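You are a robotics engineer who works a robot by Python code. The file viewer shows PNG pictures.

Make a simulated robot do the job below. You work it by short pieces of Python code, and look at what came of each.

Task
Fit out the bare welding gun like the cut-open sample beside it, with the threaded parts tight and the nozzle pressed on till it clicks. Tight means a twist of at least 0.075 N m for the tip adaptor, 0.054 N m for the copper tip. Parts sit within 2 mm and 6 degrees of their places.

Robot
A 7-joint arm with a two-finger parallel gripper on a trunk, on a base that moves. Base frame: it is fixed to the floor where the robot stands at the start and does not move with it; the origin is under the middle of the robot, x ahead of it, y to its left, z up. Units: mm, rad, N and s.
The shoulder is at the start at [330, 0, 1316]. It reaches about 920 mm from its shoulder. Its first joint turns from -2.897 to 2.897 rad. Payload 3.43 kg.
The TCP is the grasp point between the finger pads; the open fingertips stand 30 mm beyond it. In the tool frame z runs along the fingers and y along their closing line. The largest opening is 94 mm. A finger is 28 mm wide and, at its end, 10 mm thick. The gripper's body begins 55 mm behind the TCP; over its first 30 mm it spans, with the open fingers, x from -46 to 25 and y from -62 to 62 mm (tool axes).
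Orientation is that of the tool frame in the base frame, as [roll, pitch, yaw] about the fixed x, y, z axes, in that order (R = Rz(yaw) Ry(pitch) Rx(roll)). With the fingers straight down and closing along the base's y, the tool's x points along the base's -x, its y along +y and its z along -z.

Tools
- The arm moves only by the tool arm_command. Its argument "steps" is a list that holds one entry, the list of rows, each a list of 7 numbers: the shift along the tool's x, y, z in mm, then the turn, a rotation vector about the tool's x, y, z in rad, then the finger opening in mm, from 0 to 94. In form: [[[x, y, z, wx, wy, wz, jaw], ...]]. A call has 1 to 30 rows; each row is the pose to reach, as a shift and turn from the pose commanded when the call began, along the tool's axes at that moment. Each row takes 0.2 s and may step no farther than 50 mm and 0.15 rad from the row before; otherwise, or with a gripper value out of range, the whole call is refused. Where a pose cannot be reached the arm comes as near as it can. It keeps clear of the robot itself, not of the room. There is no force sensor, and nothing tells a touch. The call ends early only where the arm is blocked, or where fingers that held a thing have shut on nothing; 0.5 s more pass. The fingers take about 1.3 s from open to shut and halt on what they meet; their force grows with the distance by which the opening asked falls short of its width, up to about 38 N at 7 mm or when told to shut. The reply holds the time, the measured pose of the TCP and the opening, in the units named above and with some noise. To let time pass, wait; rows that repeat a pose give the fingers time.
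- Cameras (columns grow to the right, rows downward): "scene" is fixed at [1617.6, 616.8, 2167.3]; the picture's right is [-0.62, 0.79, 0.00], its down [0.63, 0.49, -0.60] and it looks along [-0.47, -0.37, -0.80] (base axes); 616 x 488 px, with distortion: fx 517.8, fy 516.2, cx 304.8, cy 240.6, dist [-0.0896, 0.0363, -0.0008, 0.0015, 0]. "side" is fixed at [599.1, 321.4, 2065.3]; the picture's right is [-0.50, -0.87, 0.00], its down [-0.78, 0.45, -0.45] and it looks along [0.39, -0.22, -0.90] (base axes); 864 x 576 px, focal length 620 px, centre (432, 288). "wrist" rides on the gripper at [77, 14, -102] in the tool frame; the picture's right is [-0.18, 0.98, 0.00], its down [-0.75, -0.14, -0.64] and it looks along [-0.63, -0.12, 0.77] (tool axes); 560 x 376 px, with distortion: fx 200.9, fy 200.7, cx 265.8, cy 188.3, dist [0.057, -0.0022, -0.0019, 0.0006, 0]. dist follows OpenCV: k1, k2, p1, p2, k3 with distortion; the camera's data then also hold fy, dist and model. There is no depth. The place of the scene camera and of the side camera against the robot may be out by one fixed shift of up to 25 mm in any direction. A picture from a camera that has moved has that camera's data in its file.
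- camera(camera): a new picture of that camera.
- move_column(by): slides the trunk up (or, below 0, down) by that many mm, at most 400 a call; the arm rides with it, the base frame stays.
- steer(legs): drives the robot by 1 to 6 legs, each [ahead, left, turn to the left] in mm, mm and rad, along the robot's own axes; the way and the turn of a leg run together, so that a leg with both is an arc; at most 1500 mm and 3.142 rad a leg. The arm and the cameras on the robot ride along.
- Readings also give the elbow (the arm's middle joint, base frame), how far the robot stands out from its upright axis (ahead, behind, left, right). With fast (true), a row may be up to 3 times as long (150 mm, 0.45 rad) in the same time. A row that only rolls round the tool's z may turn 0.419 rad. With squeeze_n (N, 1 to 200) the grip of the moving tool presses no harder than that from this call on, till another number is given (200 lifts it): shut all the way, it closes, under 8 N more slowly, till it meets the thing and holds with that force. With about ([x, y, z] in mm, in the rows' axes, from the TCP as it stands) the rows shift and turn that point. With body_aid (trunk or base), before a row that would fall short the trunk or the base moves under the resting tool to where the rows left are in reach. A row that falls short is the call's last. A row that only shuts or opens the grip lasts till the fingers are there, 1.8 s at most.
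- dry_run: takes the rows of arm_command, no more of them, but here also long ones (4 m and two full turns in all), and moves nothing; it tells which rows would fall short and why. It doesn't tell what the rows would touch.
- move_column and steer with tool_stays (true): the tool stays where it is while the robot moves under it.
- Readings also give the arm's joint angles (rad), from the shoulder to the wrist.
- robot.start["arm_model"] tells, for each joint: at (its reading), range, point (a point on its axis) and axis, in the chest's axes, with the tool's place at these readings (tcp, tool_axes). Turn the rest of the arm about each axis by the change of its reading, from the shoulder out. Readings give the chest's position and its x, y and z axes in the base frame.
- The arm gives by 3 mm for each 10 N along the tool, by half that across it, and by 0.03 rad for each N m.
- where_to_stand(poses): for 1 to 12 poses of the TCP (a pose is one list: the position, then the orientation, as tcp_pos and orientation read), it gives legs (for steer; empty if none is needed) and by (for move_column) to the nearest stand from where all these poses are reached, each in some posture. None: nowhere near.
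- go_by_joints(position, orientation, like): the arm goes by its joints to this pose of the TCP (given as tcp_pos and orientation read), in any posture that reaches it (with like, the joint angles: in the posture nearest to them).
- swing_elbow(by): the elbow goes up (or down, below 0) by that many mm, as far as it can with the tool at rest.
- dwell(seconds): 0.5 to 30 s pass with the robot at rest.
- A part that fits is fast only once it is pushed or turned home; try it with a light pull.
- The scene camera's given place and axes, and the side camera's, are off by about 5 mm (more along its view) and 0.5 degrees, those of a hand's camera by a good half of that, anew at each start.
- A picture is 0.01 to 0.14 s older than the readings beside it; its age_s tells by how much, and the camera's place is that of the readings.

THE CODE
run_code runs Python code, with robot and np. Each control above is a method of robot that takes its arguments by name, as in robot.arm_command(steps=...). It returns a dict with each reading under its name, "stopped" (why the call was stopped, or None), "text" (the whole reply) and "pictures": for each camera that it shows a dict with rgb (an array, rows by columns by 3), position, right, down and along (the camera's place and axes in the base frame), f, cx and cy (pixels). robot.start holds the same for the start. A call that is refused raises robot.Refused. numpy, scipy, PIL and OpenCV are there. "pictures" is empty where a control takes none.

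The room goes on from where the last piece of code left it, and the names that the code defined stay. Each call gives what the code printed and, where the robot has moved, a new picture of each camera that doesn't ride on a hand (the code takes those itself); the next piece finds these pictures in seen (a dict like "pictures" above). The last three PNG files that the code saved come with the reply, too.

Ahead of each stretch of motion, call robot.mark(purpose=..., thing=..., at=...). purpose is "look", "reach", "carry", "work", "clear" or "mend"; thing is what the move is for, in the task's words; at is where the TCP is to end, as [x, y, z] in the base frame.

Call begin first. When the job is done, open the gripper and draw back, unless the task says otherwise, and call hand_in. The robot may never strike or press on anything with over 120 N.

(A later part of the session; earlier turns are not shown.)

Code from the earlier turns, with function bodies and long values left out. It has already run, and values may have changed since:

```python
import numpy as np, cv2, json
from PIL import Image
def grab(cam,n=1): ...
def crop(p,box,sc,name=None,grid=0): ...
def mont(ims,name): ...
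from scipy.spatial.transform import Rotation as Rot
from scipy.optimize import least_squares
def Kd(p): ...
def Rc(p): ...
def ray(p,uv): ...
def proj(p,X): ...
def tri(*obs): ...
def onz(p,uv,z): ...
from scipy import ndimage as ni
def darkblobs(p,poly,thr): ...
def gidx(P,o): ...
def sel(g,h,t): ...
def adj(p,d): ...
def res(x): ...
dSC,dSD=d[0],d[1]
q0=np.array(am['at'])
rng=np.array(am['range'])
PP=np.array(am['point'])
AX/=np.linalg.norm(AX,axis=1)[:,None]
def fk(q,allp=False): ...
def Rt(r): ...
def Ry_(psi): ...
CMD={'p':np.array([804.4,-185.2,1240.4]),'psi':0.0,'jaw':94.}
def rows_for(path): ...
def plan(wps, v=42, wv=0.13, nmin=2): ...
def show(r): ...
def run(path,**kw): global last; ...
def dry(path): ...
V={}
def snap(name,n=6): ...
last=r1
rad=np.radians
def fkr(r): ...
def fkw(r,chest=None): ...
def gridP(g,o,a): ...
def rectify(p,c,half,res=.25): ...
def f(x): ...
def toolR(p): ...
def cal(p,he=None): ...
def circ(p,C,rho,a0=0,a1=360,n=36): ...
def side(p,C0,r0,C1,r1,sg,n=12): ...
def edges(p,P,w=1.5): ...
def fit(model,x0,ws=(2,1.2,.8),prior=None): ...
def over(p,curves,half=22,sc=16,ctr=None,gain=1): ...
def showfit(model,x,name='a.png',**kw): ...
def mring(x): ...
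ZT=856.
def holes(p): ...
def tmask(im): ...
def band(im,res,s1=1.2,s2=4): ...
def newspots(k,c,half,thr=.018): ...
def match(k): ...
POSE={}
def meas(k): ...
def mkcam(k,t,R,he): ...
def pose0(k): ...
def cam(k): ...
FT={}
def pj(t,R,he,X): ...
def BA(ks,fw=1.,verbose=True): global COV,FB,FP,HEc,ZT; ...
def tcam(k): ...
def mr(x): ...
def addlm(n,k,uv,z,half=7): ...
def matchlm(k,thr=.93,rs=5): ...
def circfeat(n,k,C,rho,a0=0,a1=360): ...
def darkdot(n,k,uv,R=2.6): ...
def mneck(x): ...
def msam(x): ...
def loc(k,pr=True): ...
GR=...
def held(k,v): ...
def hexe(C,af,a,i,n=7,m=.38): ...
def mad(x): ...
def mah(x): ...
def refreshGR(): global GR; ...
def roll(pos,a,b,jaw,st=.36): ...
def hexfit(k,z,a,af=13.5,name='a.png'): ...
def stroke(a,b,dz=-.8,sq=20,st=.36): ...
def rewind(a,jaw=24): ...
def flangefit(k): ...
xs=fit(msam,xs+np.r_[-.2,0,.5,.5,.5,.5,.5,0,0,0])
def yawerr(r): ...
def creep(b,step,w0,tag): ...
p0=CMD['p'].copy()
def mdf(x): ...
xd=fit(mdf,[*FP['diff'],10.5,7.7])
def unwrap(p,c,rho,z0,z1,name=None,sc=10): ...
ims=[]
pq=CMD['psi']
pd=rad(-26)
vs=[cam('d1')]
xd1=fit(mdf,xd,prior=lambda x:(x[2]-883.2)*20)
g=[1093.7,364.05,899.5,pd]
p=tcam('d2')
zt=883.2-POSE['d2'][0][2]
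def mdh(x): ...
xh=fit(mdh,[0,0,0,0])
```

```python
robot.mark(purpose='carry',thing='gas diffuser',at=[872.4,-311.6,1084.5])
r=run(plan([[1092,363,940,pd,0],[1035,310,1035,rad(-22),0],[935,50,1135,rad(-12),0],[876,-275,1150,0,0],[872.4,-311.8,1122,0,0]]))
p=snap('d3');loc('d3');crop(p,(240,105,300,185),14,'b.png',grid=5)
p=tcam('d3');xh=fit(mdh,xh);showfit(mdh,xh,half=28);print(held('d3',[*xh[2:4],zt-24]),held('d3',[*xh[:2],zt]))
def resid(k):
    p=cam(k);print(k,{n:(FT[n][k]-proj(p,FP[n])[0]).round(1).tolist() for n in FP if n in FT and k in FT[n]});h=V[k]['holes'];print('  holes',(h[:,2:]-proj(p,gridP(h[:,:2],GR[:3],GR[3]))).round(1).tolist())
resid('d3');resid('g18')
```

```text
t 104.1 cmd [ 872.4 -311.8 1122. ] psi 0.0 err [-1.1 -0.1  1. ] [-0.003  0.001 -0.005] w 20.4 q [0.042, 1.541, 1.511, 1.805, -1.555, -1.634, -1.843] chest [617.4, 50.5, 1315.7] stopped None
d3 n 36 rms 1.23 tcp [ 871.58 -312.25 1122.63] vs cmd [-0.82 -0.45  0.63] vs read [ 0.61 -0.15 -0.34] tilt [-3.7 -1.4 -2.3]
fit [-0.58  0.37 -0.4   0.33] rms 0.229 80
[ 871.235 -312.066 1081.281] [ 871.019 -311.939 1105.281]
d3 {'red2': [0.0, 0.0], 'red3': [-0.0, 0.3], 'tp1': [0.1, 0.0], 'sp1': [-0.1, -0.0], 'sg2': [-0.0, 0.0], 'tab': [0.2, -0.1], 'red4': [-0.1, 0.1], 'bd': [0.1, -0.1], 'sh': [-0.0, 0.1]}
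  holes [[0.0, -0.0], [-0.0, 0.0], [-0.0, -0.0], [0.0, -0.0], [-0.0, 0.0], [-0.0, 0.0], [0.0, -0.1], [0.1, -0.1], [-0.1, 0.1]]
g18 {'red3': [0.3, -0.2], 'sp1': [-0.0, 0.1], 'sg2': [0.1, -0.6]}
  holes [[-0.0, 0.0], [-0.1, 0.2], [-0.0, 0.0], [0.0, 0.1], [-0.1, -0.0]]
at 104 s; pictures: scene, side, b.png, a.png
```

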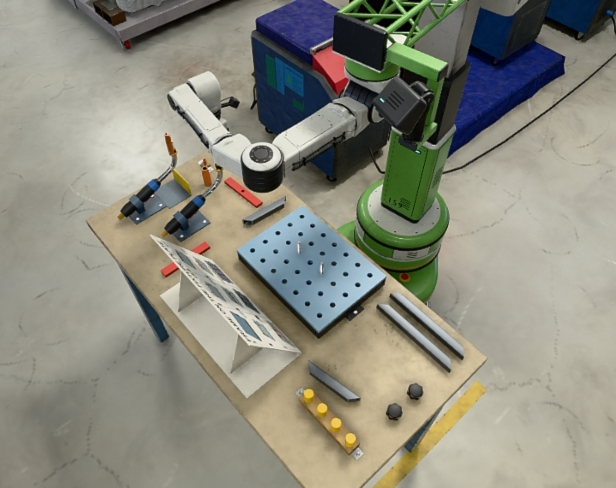

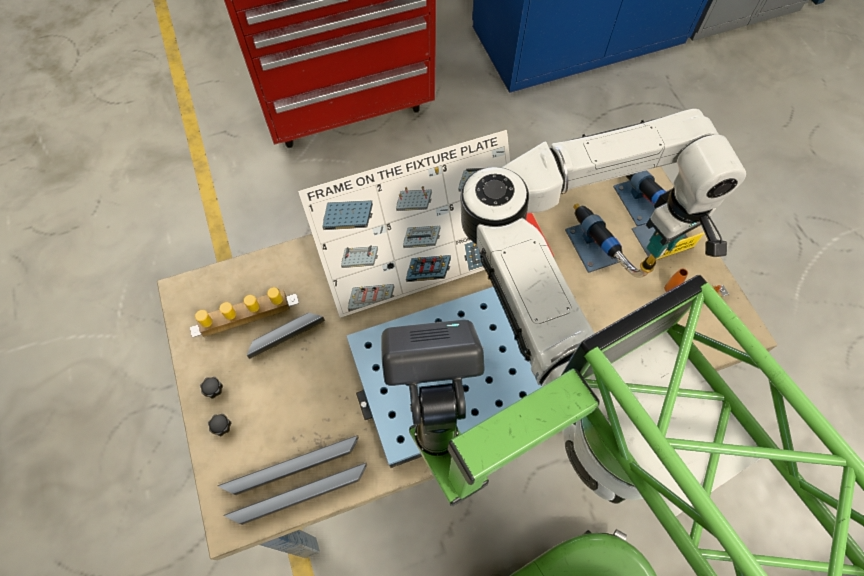

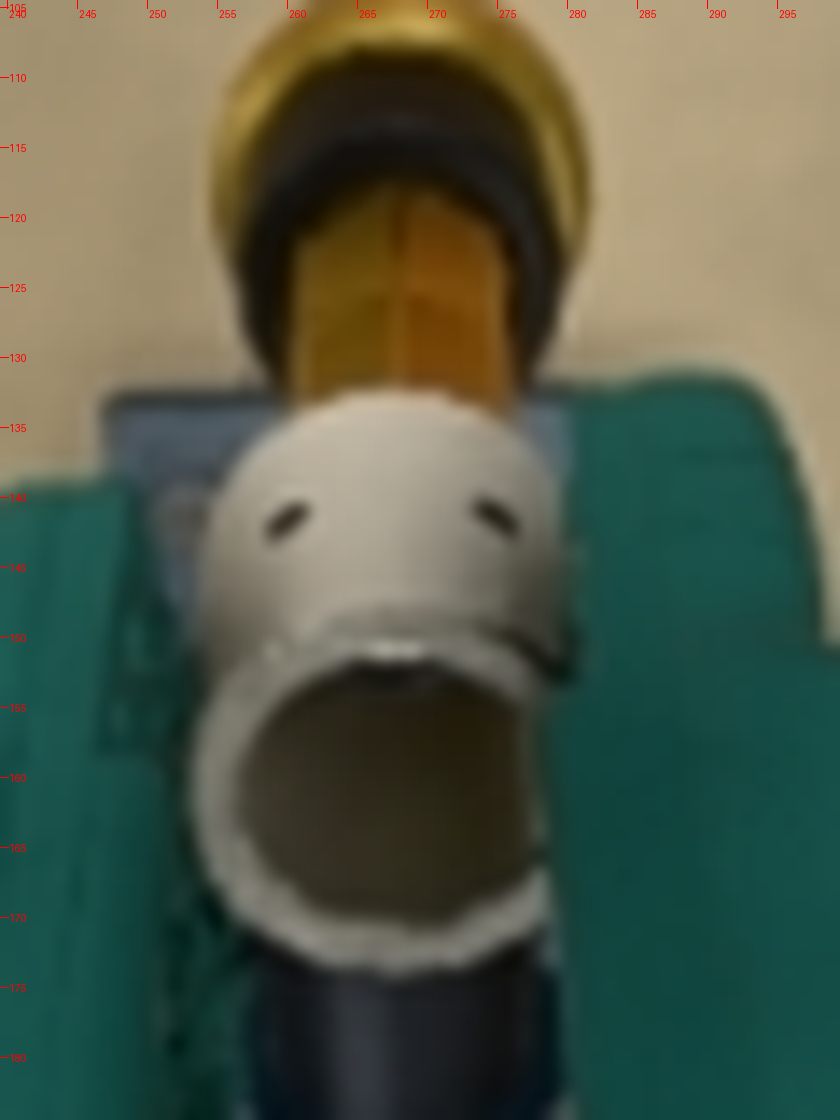

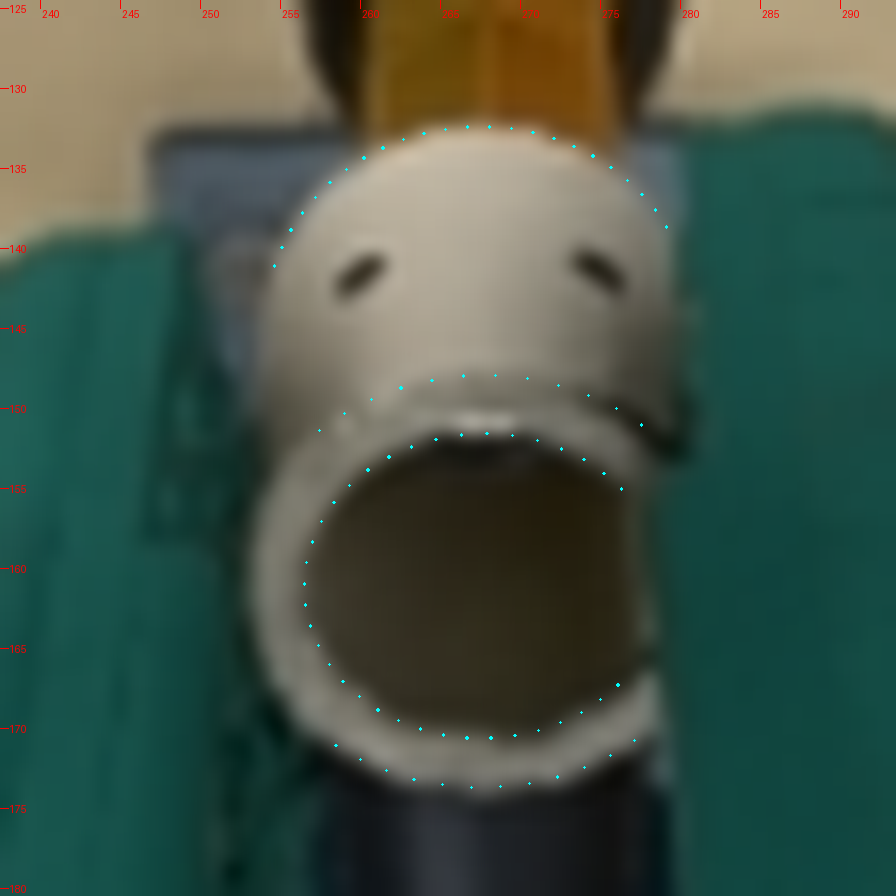

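```python
AXY=np.array([871.87,-311.22])
r=run(plan([[873.1,-310.95,1116,0,0]],v=8))
p=snap('d4');loc('d4');crop(p,(240,100,300,185),14,'b.png',grid=5);print(held('d4',[-.5,.35,zt-24]))
```

```text
t 104.8 cmd [ 873.1 -311.  1116. ] psi 0.0 err [-1.2  0.4  1.3] [ 0.001  0.001 -0.002] w 20.4 q [0.038, 1.532, 1.518, 1.803, -1.546, -1.63, -1.84] chest [617.5, 50.4, 1315.7] stopped None
d4 n 37 rms 1.24 tcp [ 872.9  -311.29 1116.9 ] vs cmd [-0.2  -0.34  0.9 ] vs read [ 0.52 -0.63 -0.34] tilt [-1.3  0.  -2.2]
[ 872.398 -310.99  1075.547]
at 105 s; pictures: scene, side, b.png
```

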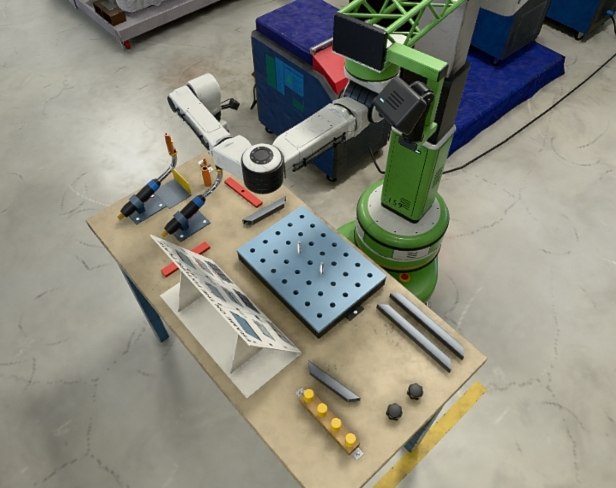

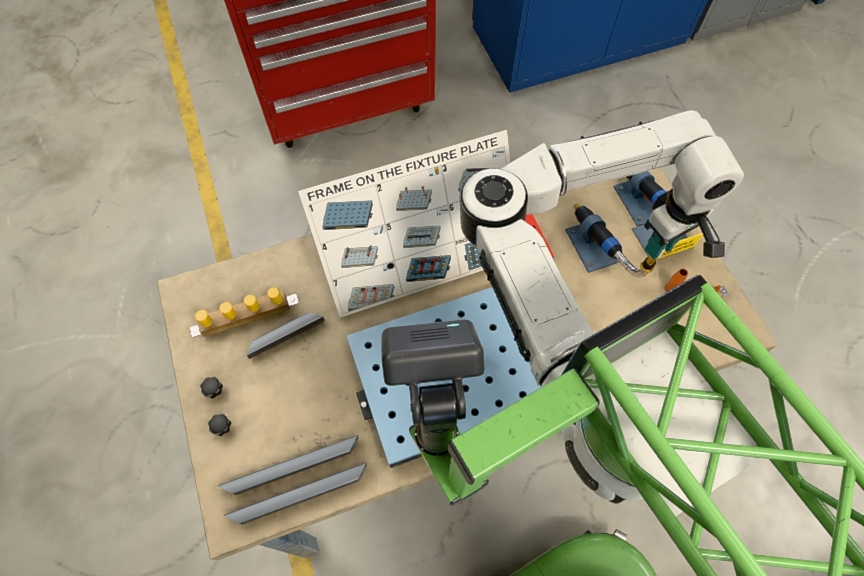

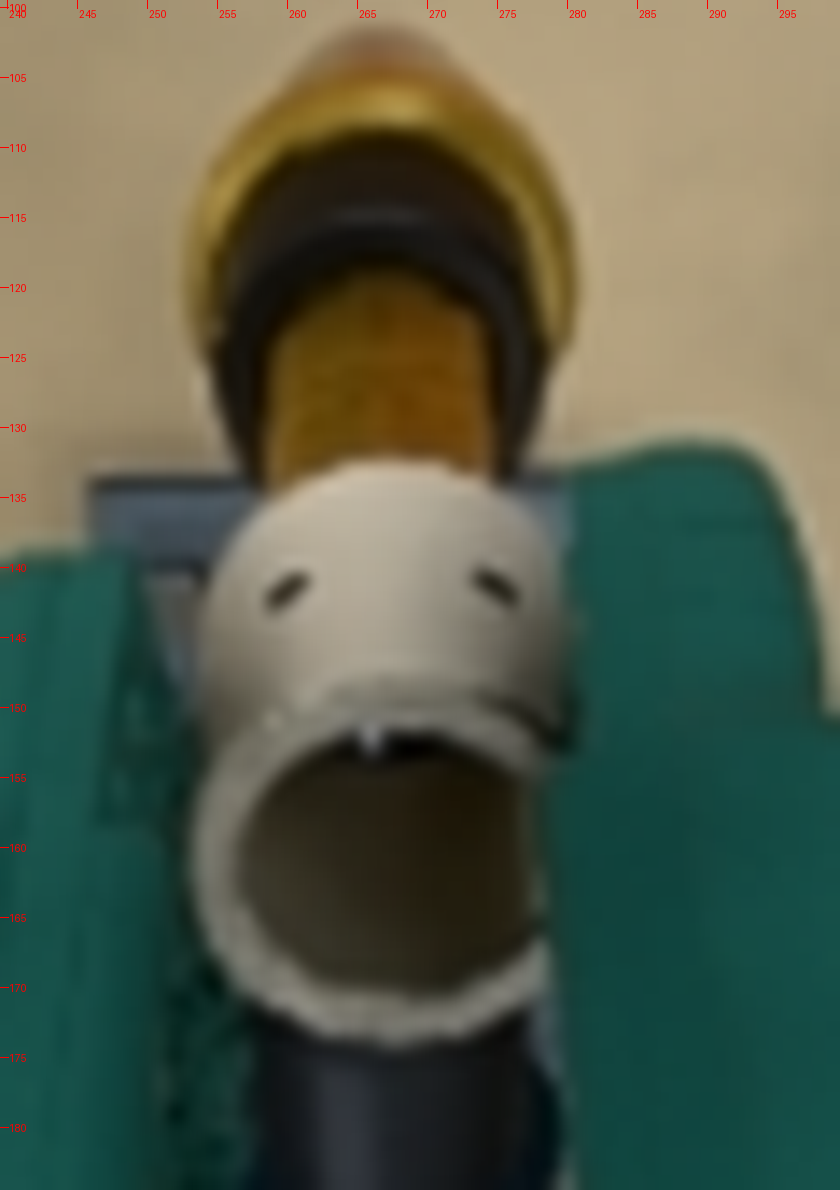

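```python
q=[872.65,-311.25]
r=run([[*q,1115,0,0],[*q,1113.5,0,0],[*q,1111.5,0,0],[*q,1109.5,0,0]])
p=snap('d5');loc('d5');crop(p,(240,100,300,185),14,'b.png',grid=5);print(held('d5',[-.5,.35,zt-24]))
p=tcam('d5');xh=fit(mdh,xh)
```

```text
t 106.0 cmd [ 872.6 -311.2 1109.5] psi 0.0 err [-0.  -0.1 -0.1] [ 0.001 -0.    -0.003] w 20.4 q [0.038, 1.522, 1.529, 1.805, -1.532, -1.623, -1.841] chest [617.5, 50.4, 1315.7] stopped None
d5 n 39 rms 1.62 tcp [ 872.02 -311.37 1109.59] vs cmd [-0.63 -0.12  0.09] vs read [-0.31 -0.14 -0.73] tilt [-0.7 -0.  -2.8]
[ 871.523 -311.05  1068.239]
fit [-0.53  0.34 -0.43  0.38] rms 0.292 79
at 106 s; pictures: scene, side, b.png
```

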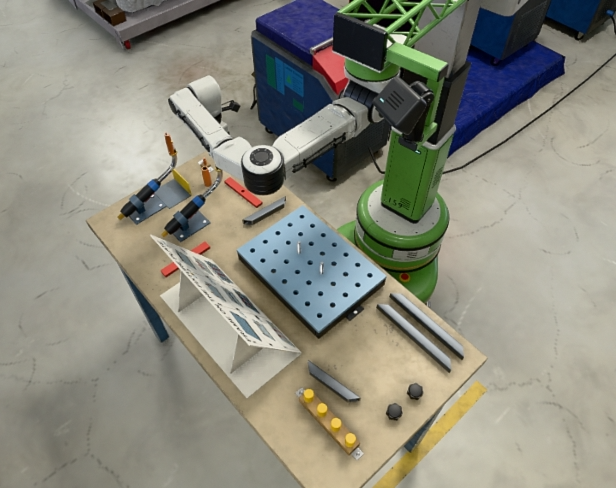

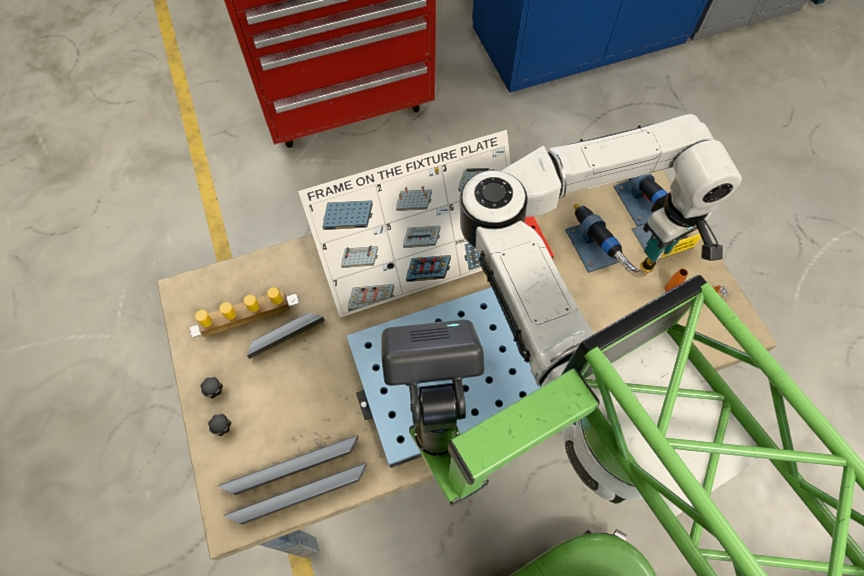

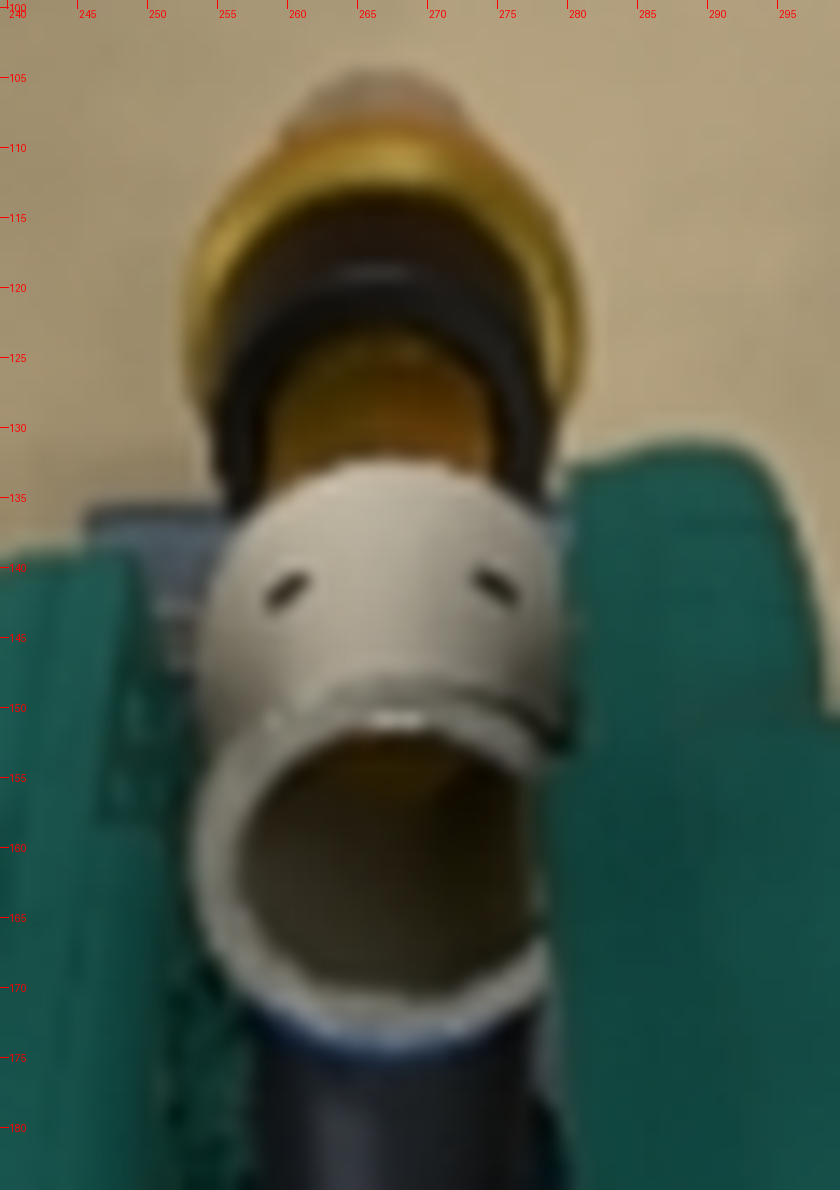

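```python
r=run(plan([[872.75,-311.4,1081.5,0,0]],v=7))
p=snap('d6');loc('d6');crop(p,(240,110,300,185),14,'b.png',grid=5);print(held('d6',[-.5,.35,zt-24]))
# the copper tip, from pictures already taken
ks=['w1','g1','g2','g4','g5','g21','d5']
Pt=np.array([786.,-489,901])
mont([over(cam(k),[],half=15,sc=12,ctr=proj(cam(k),Pt-[0,0,14])[0]) for k in('g1','g2','g5','g21','g19')],'a.png')
```

```text
t 107.4 cmd [ 872.8 -311.4 1081.5] psi 0.0 err [-0.  -0.9  3. ] [ 0.001 -0.    -0.002] w 20.4 q [0.038, 1.482, 1.56, 1.799, -1.487, -1.6, -1.836] chest [617.3, 50.6, 1315.9] stopped None
d6 n 33 rms 1.83 tcp [ 872.68 -312.05 1084.59] vs cmd [-0.07 -0.65  3.09] vs read [ 0.21 -0.11 -0.02] tilt [-0.7 -0.5 -1.7]
[ 872.204 -311.734 1043.239]
at 107 s; pictures: scene, side, b.png, a.png
```

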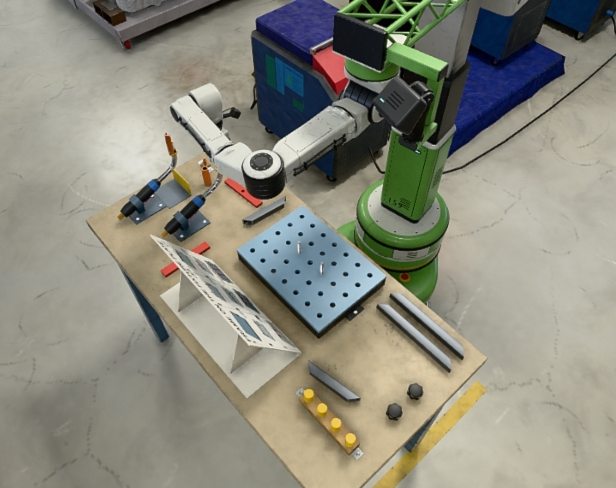

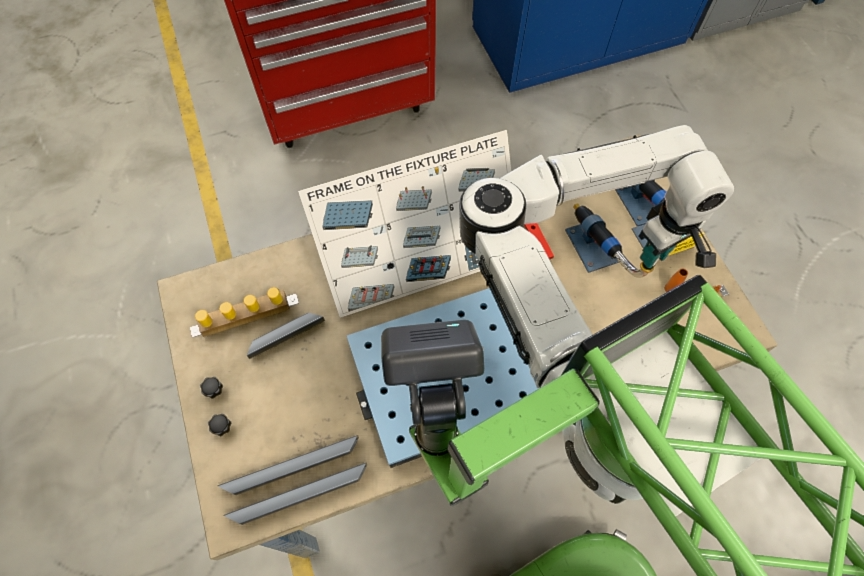

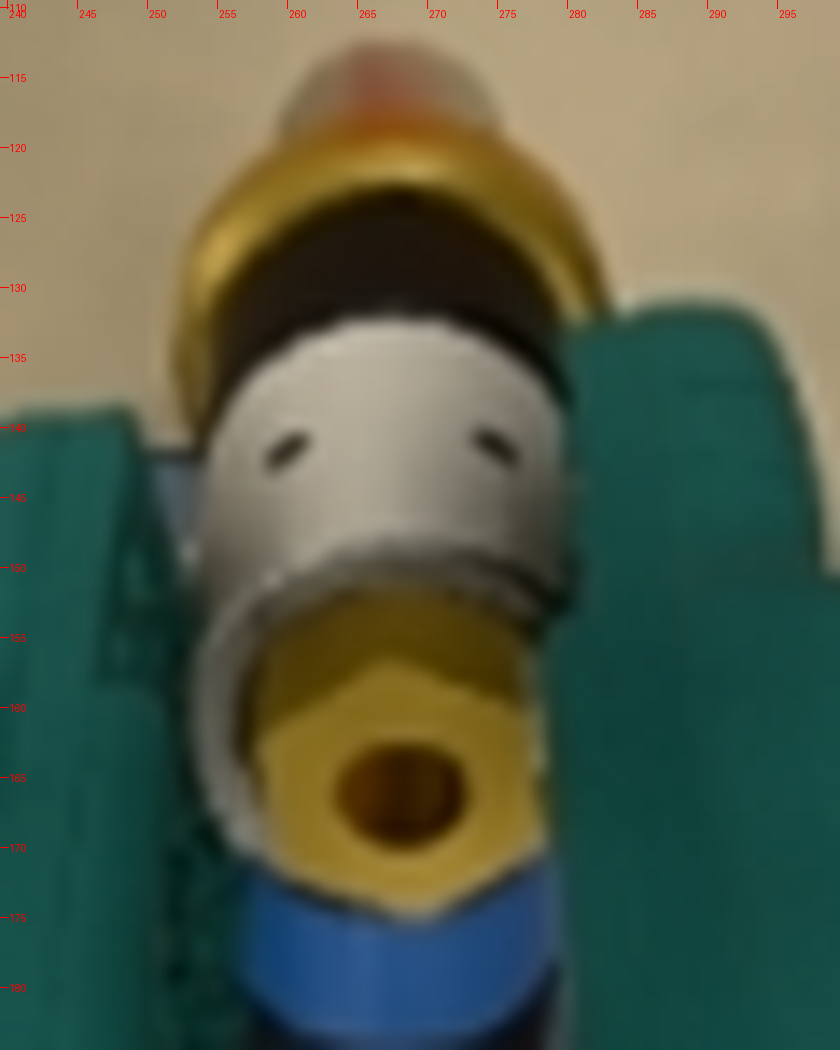

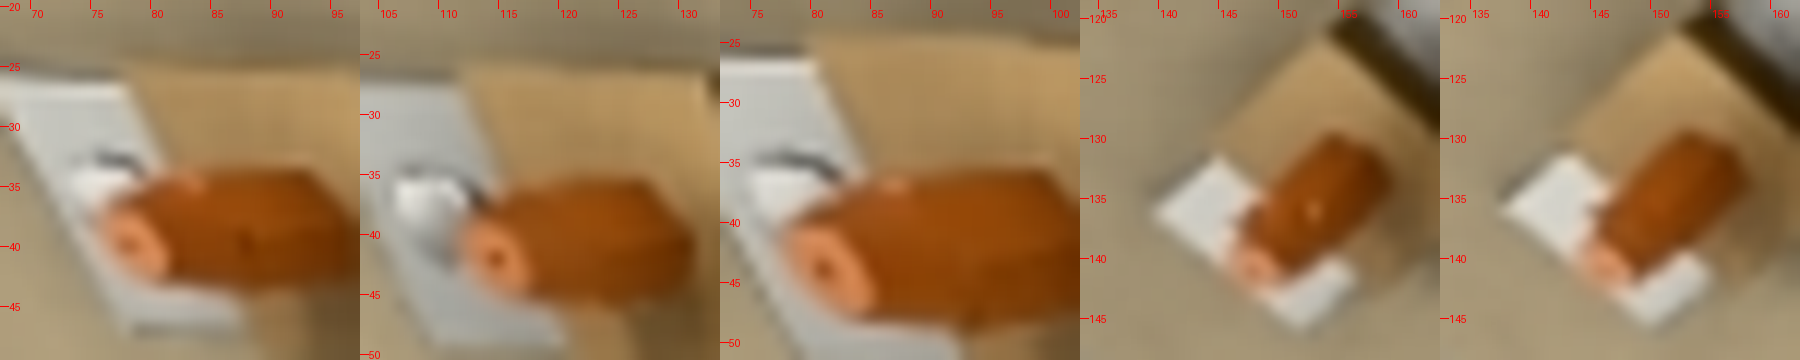

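```python
Pt,e=tri((cam('g1'),(78.3,39.9)),(cam('g2'),(114.9,42)),(cam('g5'),(81.1,43.9)),(cam('g21'),(148,140.8)));print(Pt,e)
x=hexfit('d6',1073.2,rad(25),name='c.png')
mont([Image.fromarray(rectify(cam(k),Pt-[0,0,30],20,.08)[0]) for k in('g2','g5','g21')],'c.png')
from PIL import ImageDraw
sc_,sd_=adj(grab('scene',4),dSC),adj(grab('side',4),dSD)
t,R,J=fk(np.array(last['joint angles']),True);J=J+last['chest position'];t=t+last['chest position'];print(J)
def armview(p,box,sc,name):
    im=crop(p,box,sc,grid=10);d=ImageDraw.Draw(im)
    for P in [J[3],J[4],(J[4]+J[5])/2,J[5],J[6],t+[0,0,70],t]:
        u=(proj(p,P)[0]-box[:2]+.5)*sc;rr=50*p['f']/((P-p['position'])@p['along'])*sc
        d.ellipse([*(u-rr),*(u+rr)],outline=(255,0,0));d.ellipse([*(u-2),*(u+2)],fill=(255,0,0))
    im.save(name)
armview(sc_,(150,55,310,215),7,'a.png');armview(sd_,(450,100,770,320),5,'b.png')
```

```text
[ 789.8 -490.8  899.7] [np.float64(0.4), np.float64(0.1), np.float64(0.1), np.float64(0.4)]
fit [ 872.21 -311.34   13.21    0.43    3.14] rms 0.223 60
flat normal 24.911470795231498 top on axis [ 871.86  -311.278 1073.725] af 13.148360972654304
[[ 617.      50.6   1416.2  ]
 [ 617.001   50.605 1316.2  ]
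 [ 727.842   46.408 1306.355]
 [ 984.915   -0.885 1283.708]
 [ 993.457 -112.362 1283.763]
 [ 872.667 -311.292 1290.634]
 [ 872.624 -311.366 1220.634]]
at 107 s; pictures: c.png, a.png, b.png
```

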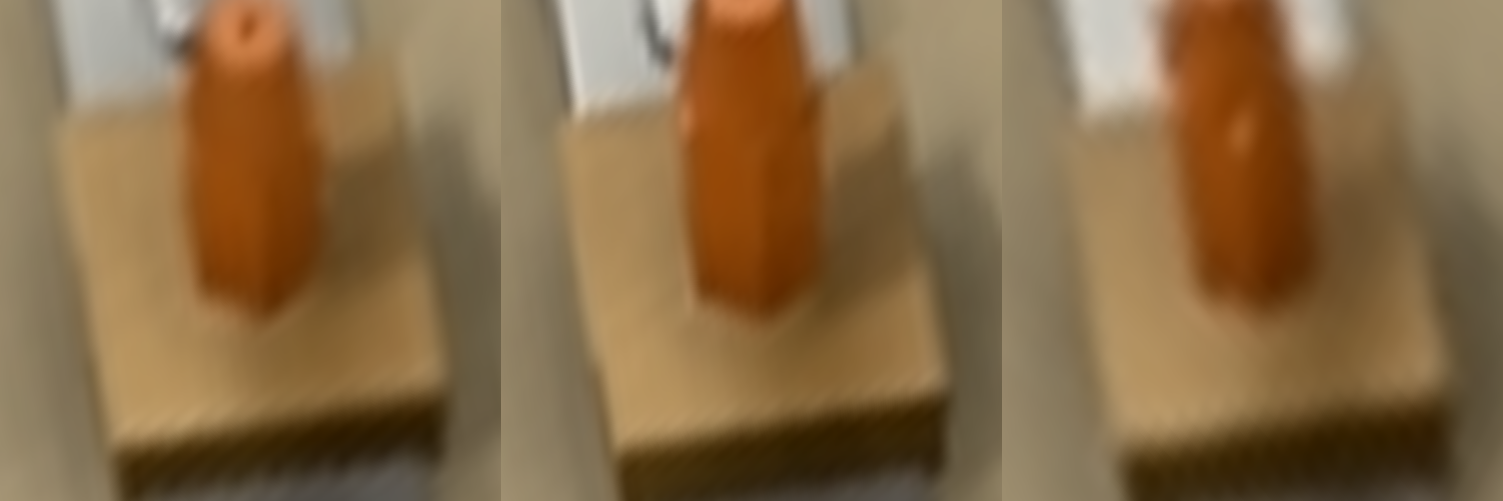

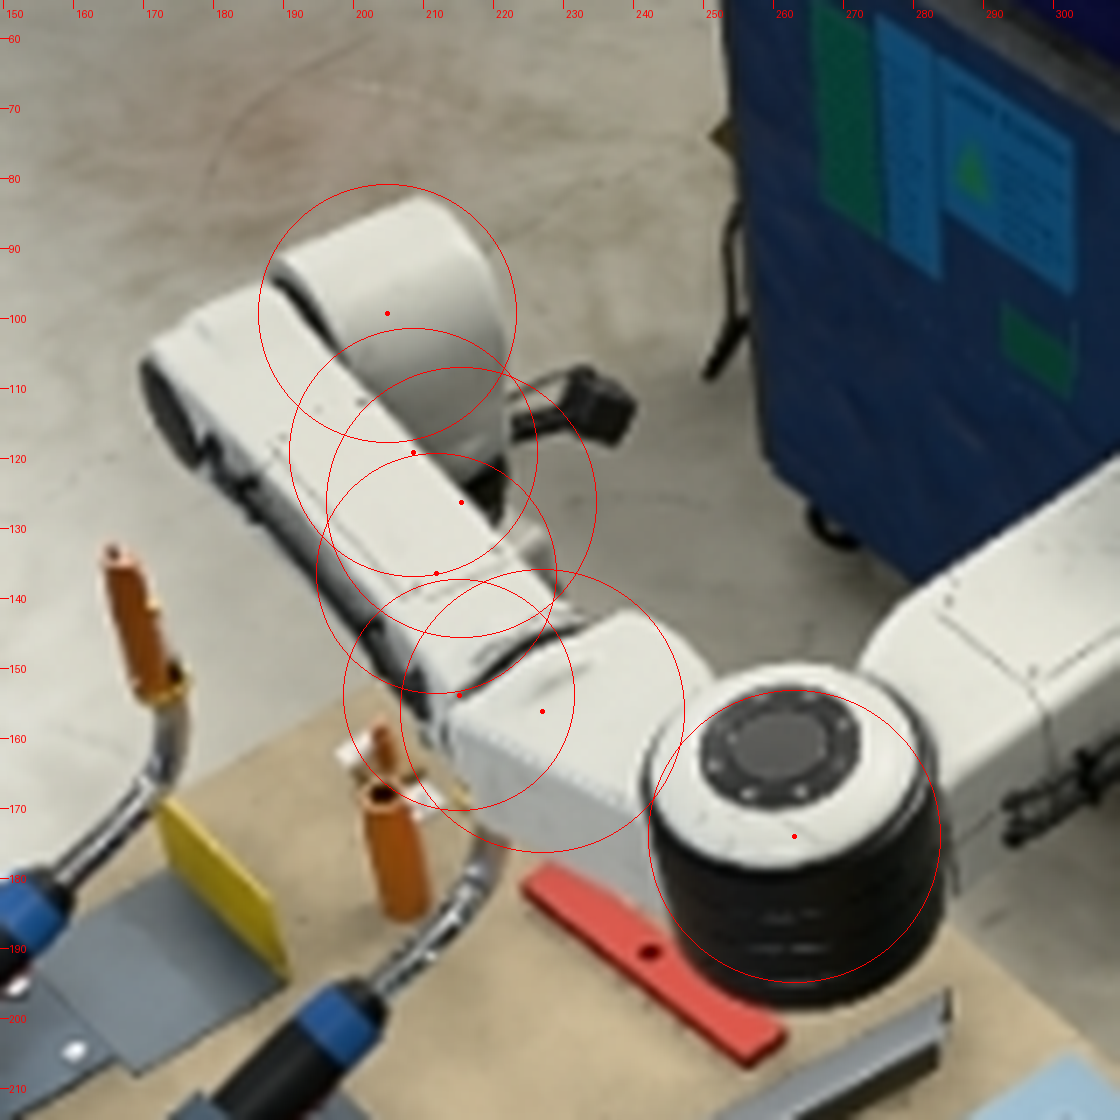

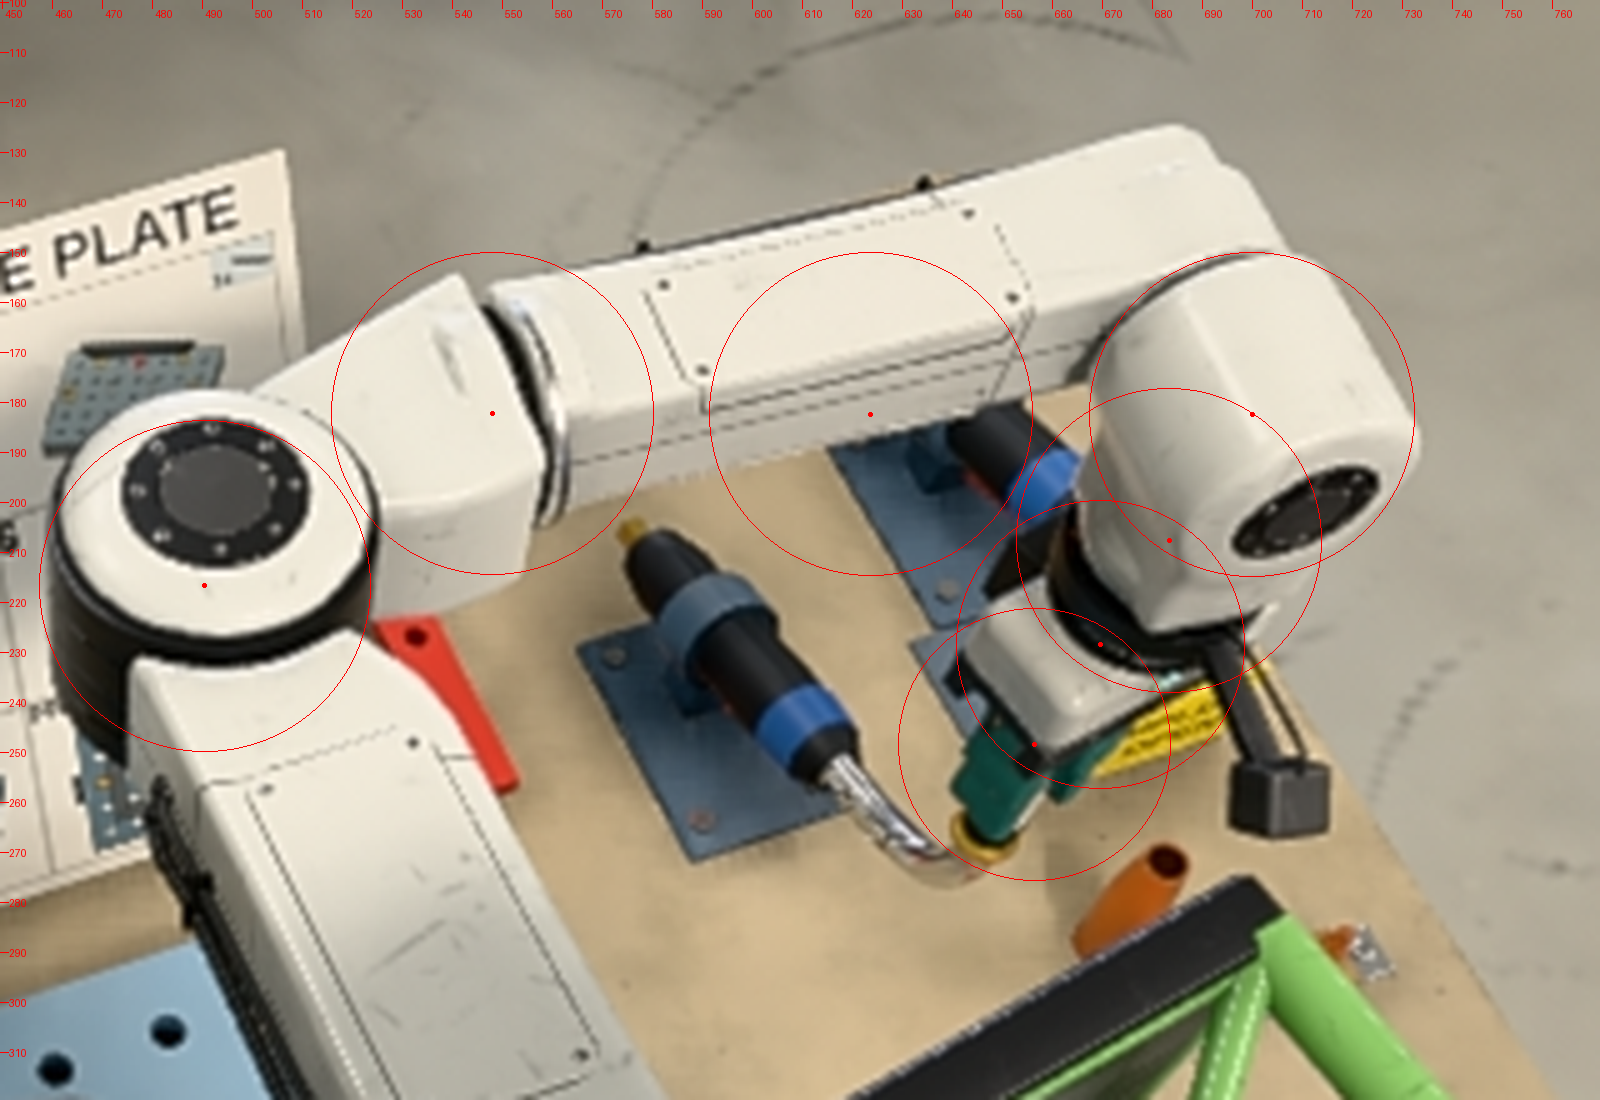

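```python
robot.mark(purpose='clear',thing='gas diffuser',at=[872.5,-311.4,1118])
r=run([[872.6,-311.3,1083.5,0,34]])
p=snap('d7');loc('d7');x=hexfit('d7',1073.2,rad(25),name='c.png')
robot.mark(purpose='reach',thing='copper tip',at=[789.8,-490.8,908])
pt=rad(20)
pa=plan([[872.5,-311.4,1113,0,34],[852,-345,1122,rad(4),32],[798,-455,1065,rad(16),28],[790,-490.5,990,pt,26],[790,-490.8,948,pt,26]]);dry(pa)
r=run(pa);print(r['elbow'])
p=snap('t1');loc('t1');crop(p,(0,0,560,376),2,'a.png',grid=20);crop(p,(245,110,290,160),18,'b.png',grid=5)
```

```text
t 108.3 cmd [ 872.6 -311.3 1083.5] psi 0.0 err [-0.4  0.6  1.2] [ 0.001 -0.    -0.002] w 34.1 q [0.037, 1.48, 1.56, 1.803, -1.485, -1.6, -1.836] chest [617.5, 50.4, 1315.7] stopped None
d7 n 35 rms 1.96 tcp [ 872.67 -311.36 1083.95] vs cmd [ 0.07 -0.06  0.45] vs read [ 0.77 -0.37 -0.96] tilt [-1.2  0.3 -1.9]
fit [ 872.1  -311.24   13.15    0.43    3.11] rms 0.166 60
flat normal 24.652573222045664 top on axis [ 871.874 -311.197 1073.546] af 13.11324449652766
every row is in reach
t 110.9 cmd [ 790.  -490.8  948. ] psi 20.0 err [-0.6  0.7  1.2] [ 0.004 -0.002 -0.003] w 25.3 q [0.6, 1.3, 1.635, 1.175, -1.344, -1.414, -2.15] chest [617.4, 50.3, 1316.2] stopped None
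[892.9, -183.8, 1218.5]
t1 n 1 rms 1.28 tcp [ 789.83 -490.61  948.87] vs cmd [-0.17  0.19  0.87] vs read [ 1.09 -0.88  0.03] tilt [ 3.9 -1.5 -2.3]
at 111 s; pictures: scene, side, c.png, a.png, b.png
```

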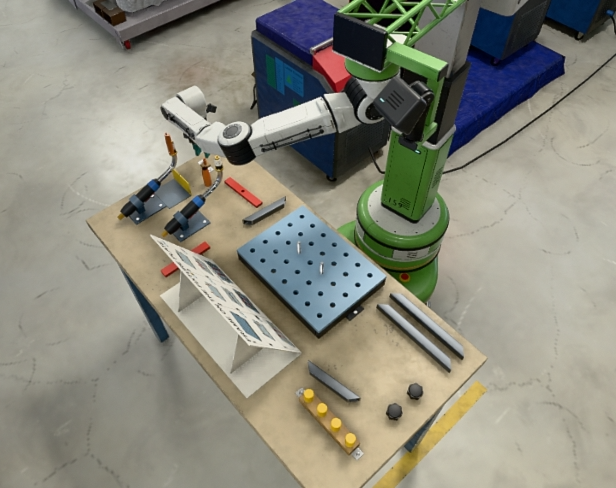

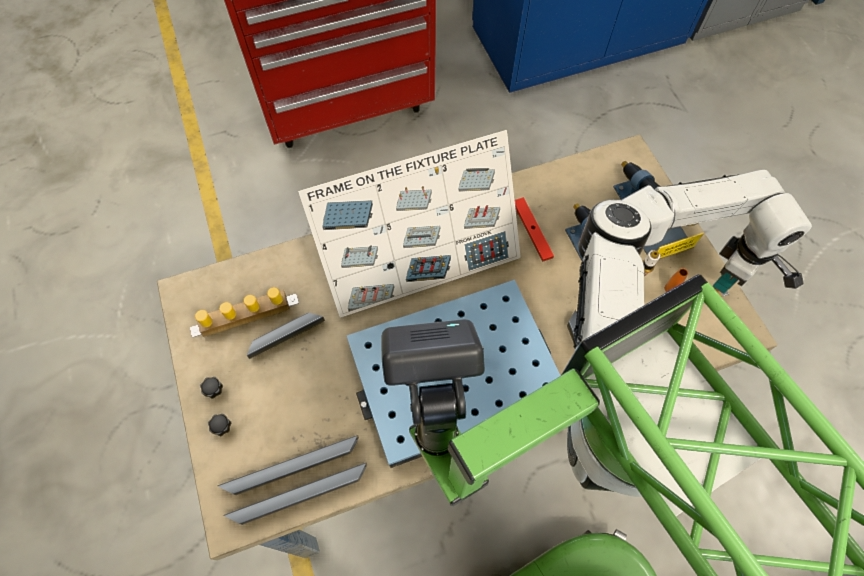

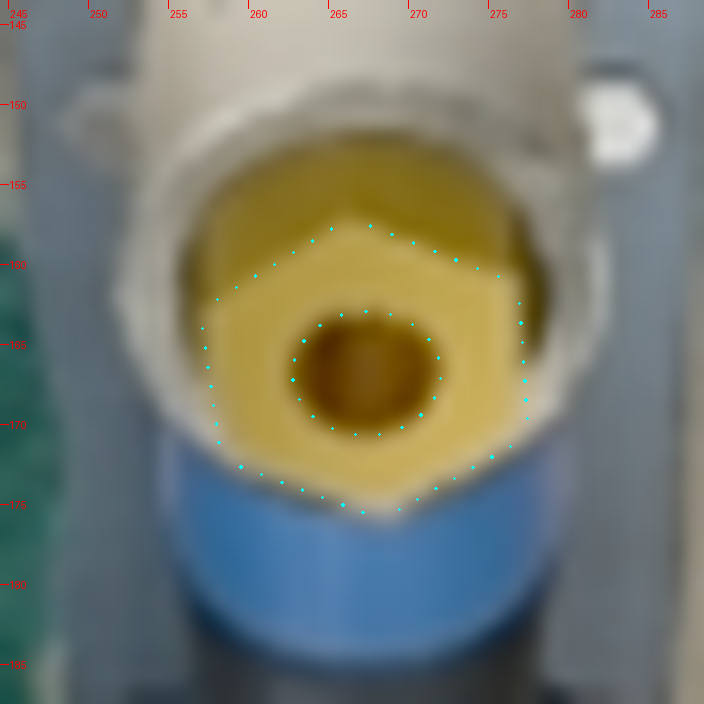

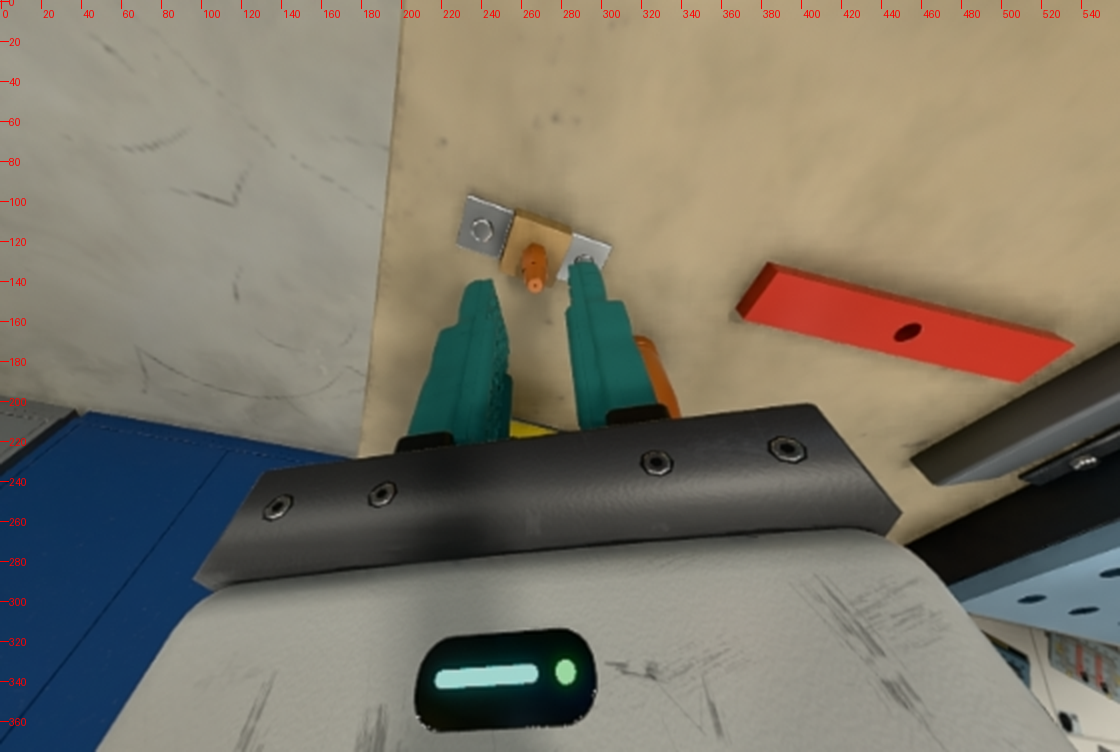

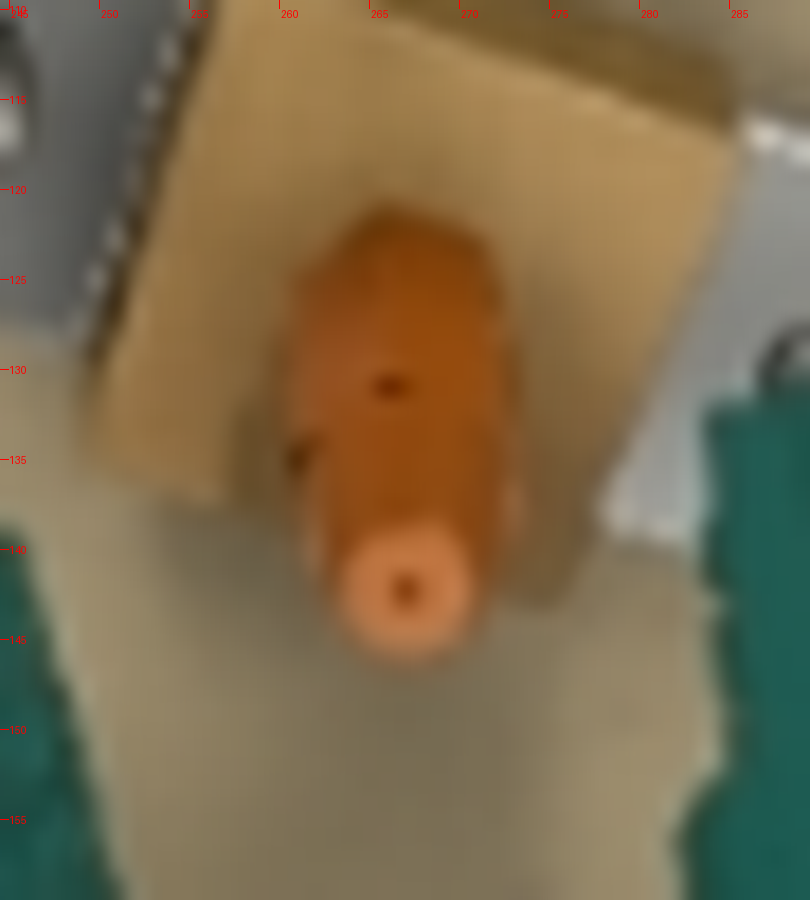

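```python
p=cam('t1');Pt2=tri((cam('g1'),(78.3,39.9)),(cam('g2'),(114.9,42)),(cam('g5'),(81.1,43.9)),(p,(267.05,142.35)),(p,(267.05,142.35)),(p,(267.05,142.35)));print(Pt2)
Pt=onz(p,(267.05,142.35),Pt2[0][2]);print(Pt)
for uv in((266.2,130.9),(261.2,134.8)):
    for z in(888,890): d=onz(p,uv,z)-Pt;print(z,np.hypot(*d[:2]).round(2),np.degrees(np.arctan2(d[1],d[0]))%60)
def frames(q):
    R=np.eye(3);t=np.zeros(3);pts=[];ax=[]
    for i in range(7):
        pts.append(R@PP[i]+t);ax.append(R@AX[i])
        r=Rot.from_rotvec(AX[i]*(q[i]-q0[i])).as_matrix(); t=t+R@(PP[i]-r@PP[i]);R=R@r
    return np.array(pts),np.array(ax)
def forearm(q,ch):
    J,A=frames(q);W=J[5]+ch;a=A[4];l=-A[5];h=np.cross(a,l);P=[]
    for s in np.arange(-230,38,5.):
        lo=np.interp(s,[-230,-20,40],[38,87,87]);li=np.interp(s,[-230,-50,-45,40],[-38,30,-38,-38]);hh=40 if s<0 else np.sqrt(40**2-s*s)
        for L in np.linspace(li,lo,16): P+=[W+a*s+l*L+h*hh,W+a*s+l*L-h*hh]
        for H in np.linspace(-hh,hh,12): P+=[W+a*s+l*lo+h*H,W+a*s+l*li+h*H]
    return np.array(P)
def clr(P,c,ztop,rr=10):
    d=np.hypot(P[:,0]-c[0],P[:,1]-c[1])-np.interp(P[:,2],[ztop-30,ztop],[13.3,rr]);return np.hypot(np.maximum(d,0),np.maximum(P[:,2]-ztop,0)).min().round(1)
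def ik(pos,R,ch,ez,qi):
    def f(q):
        t,Rr,J=fk(q,True);return np.r_[t+ch-pos,Rot.from_matrix(Rr@R.T).as_rotvec()*300,(J[3,2]+ch[2]-ez)*.05]
    s=least_squares(f,np.clip(qi,rng[:,0]+1e-3,rng[:,1]-1e-3),bounds=(rng[:,0],rng[:,1]));return s.x,np.abs(s.fun[:6]).max()
ch=np.array(last['chest position']);qn=np.array(last['joint angles'])
for z,ez in((948,1218),(909,1190),(909,1205),(909,1220)):
    q,e=ik(np.r_[790,-491,z],Ry_(pt),ch,ez,qn);F=forearm(q,ch);print(z,ez,e.round(2),clr(F,xs[:2],1107),clr(F,AXY,1074))
sc_,sd_=adj(grab('scene',4),dSC),adj(grab('side',4),dSD)
F=forearm(qn,ch)[::7]
mont([over(sc_,[F],half=50,sc=8),over(sd_,[F],half=90,sc=5)],'a.png')
```

```text
(array([ 790.1, -490.2,  901.1]), [np.float64(0.1), np.float64(0.4), np.float64(0.4), np.float64(0.3), np.float64(0.3), np.float64(0.3)])
[ 790.392 -490.35   901.1  ]
888 3.87 18.476407345693474
890 4.76 16.895032691846353
888 4.93 35.527698471132936
890 5.04 24.69561550094248
948 1218 0.0 25.0 69.8
909 1190 0.0 19.7 35.6
909 1205 0.0 19.4 45.3
909 1220 0.0 19.1 54.8
at 111 s; pictures: a.png
```

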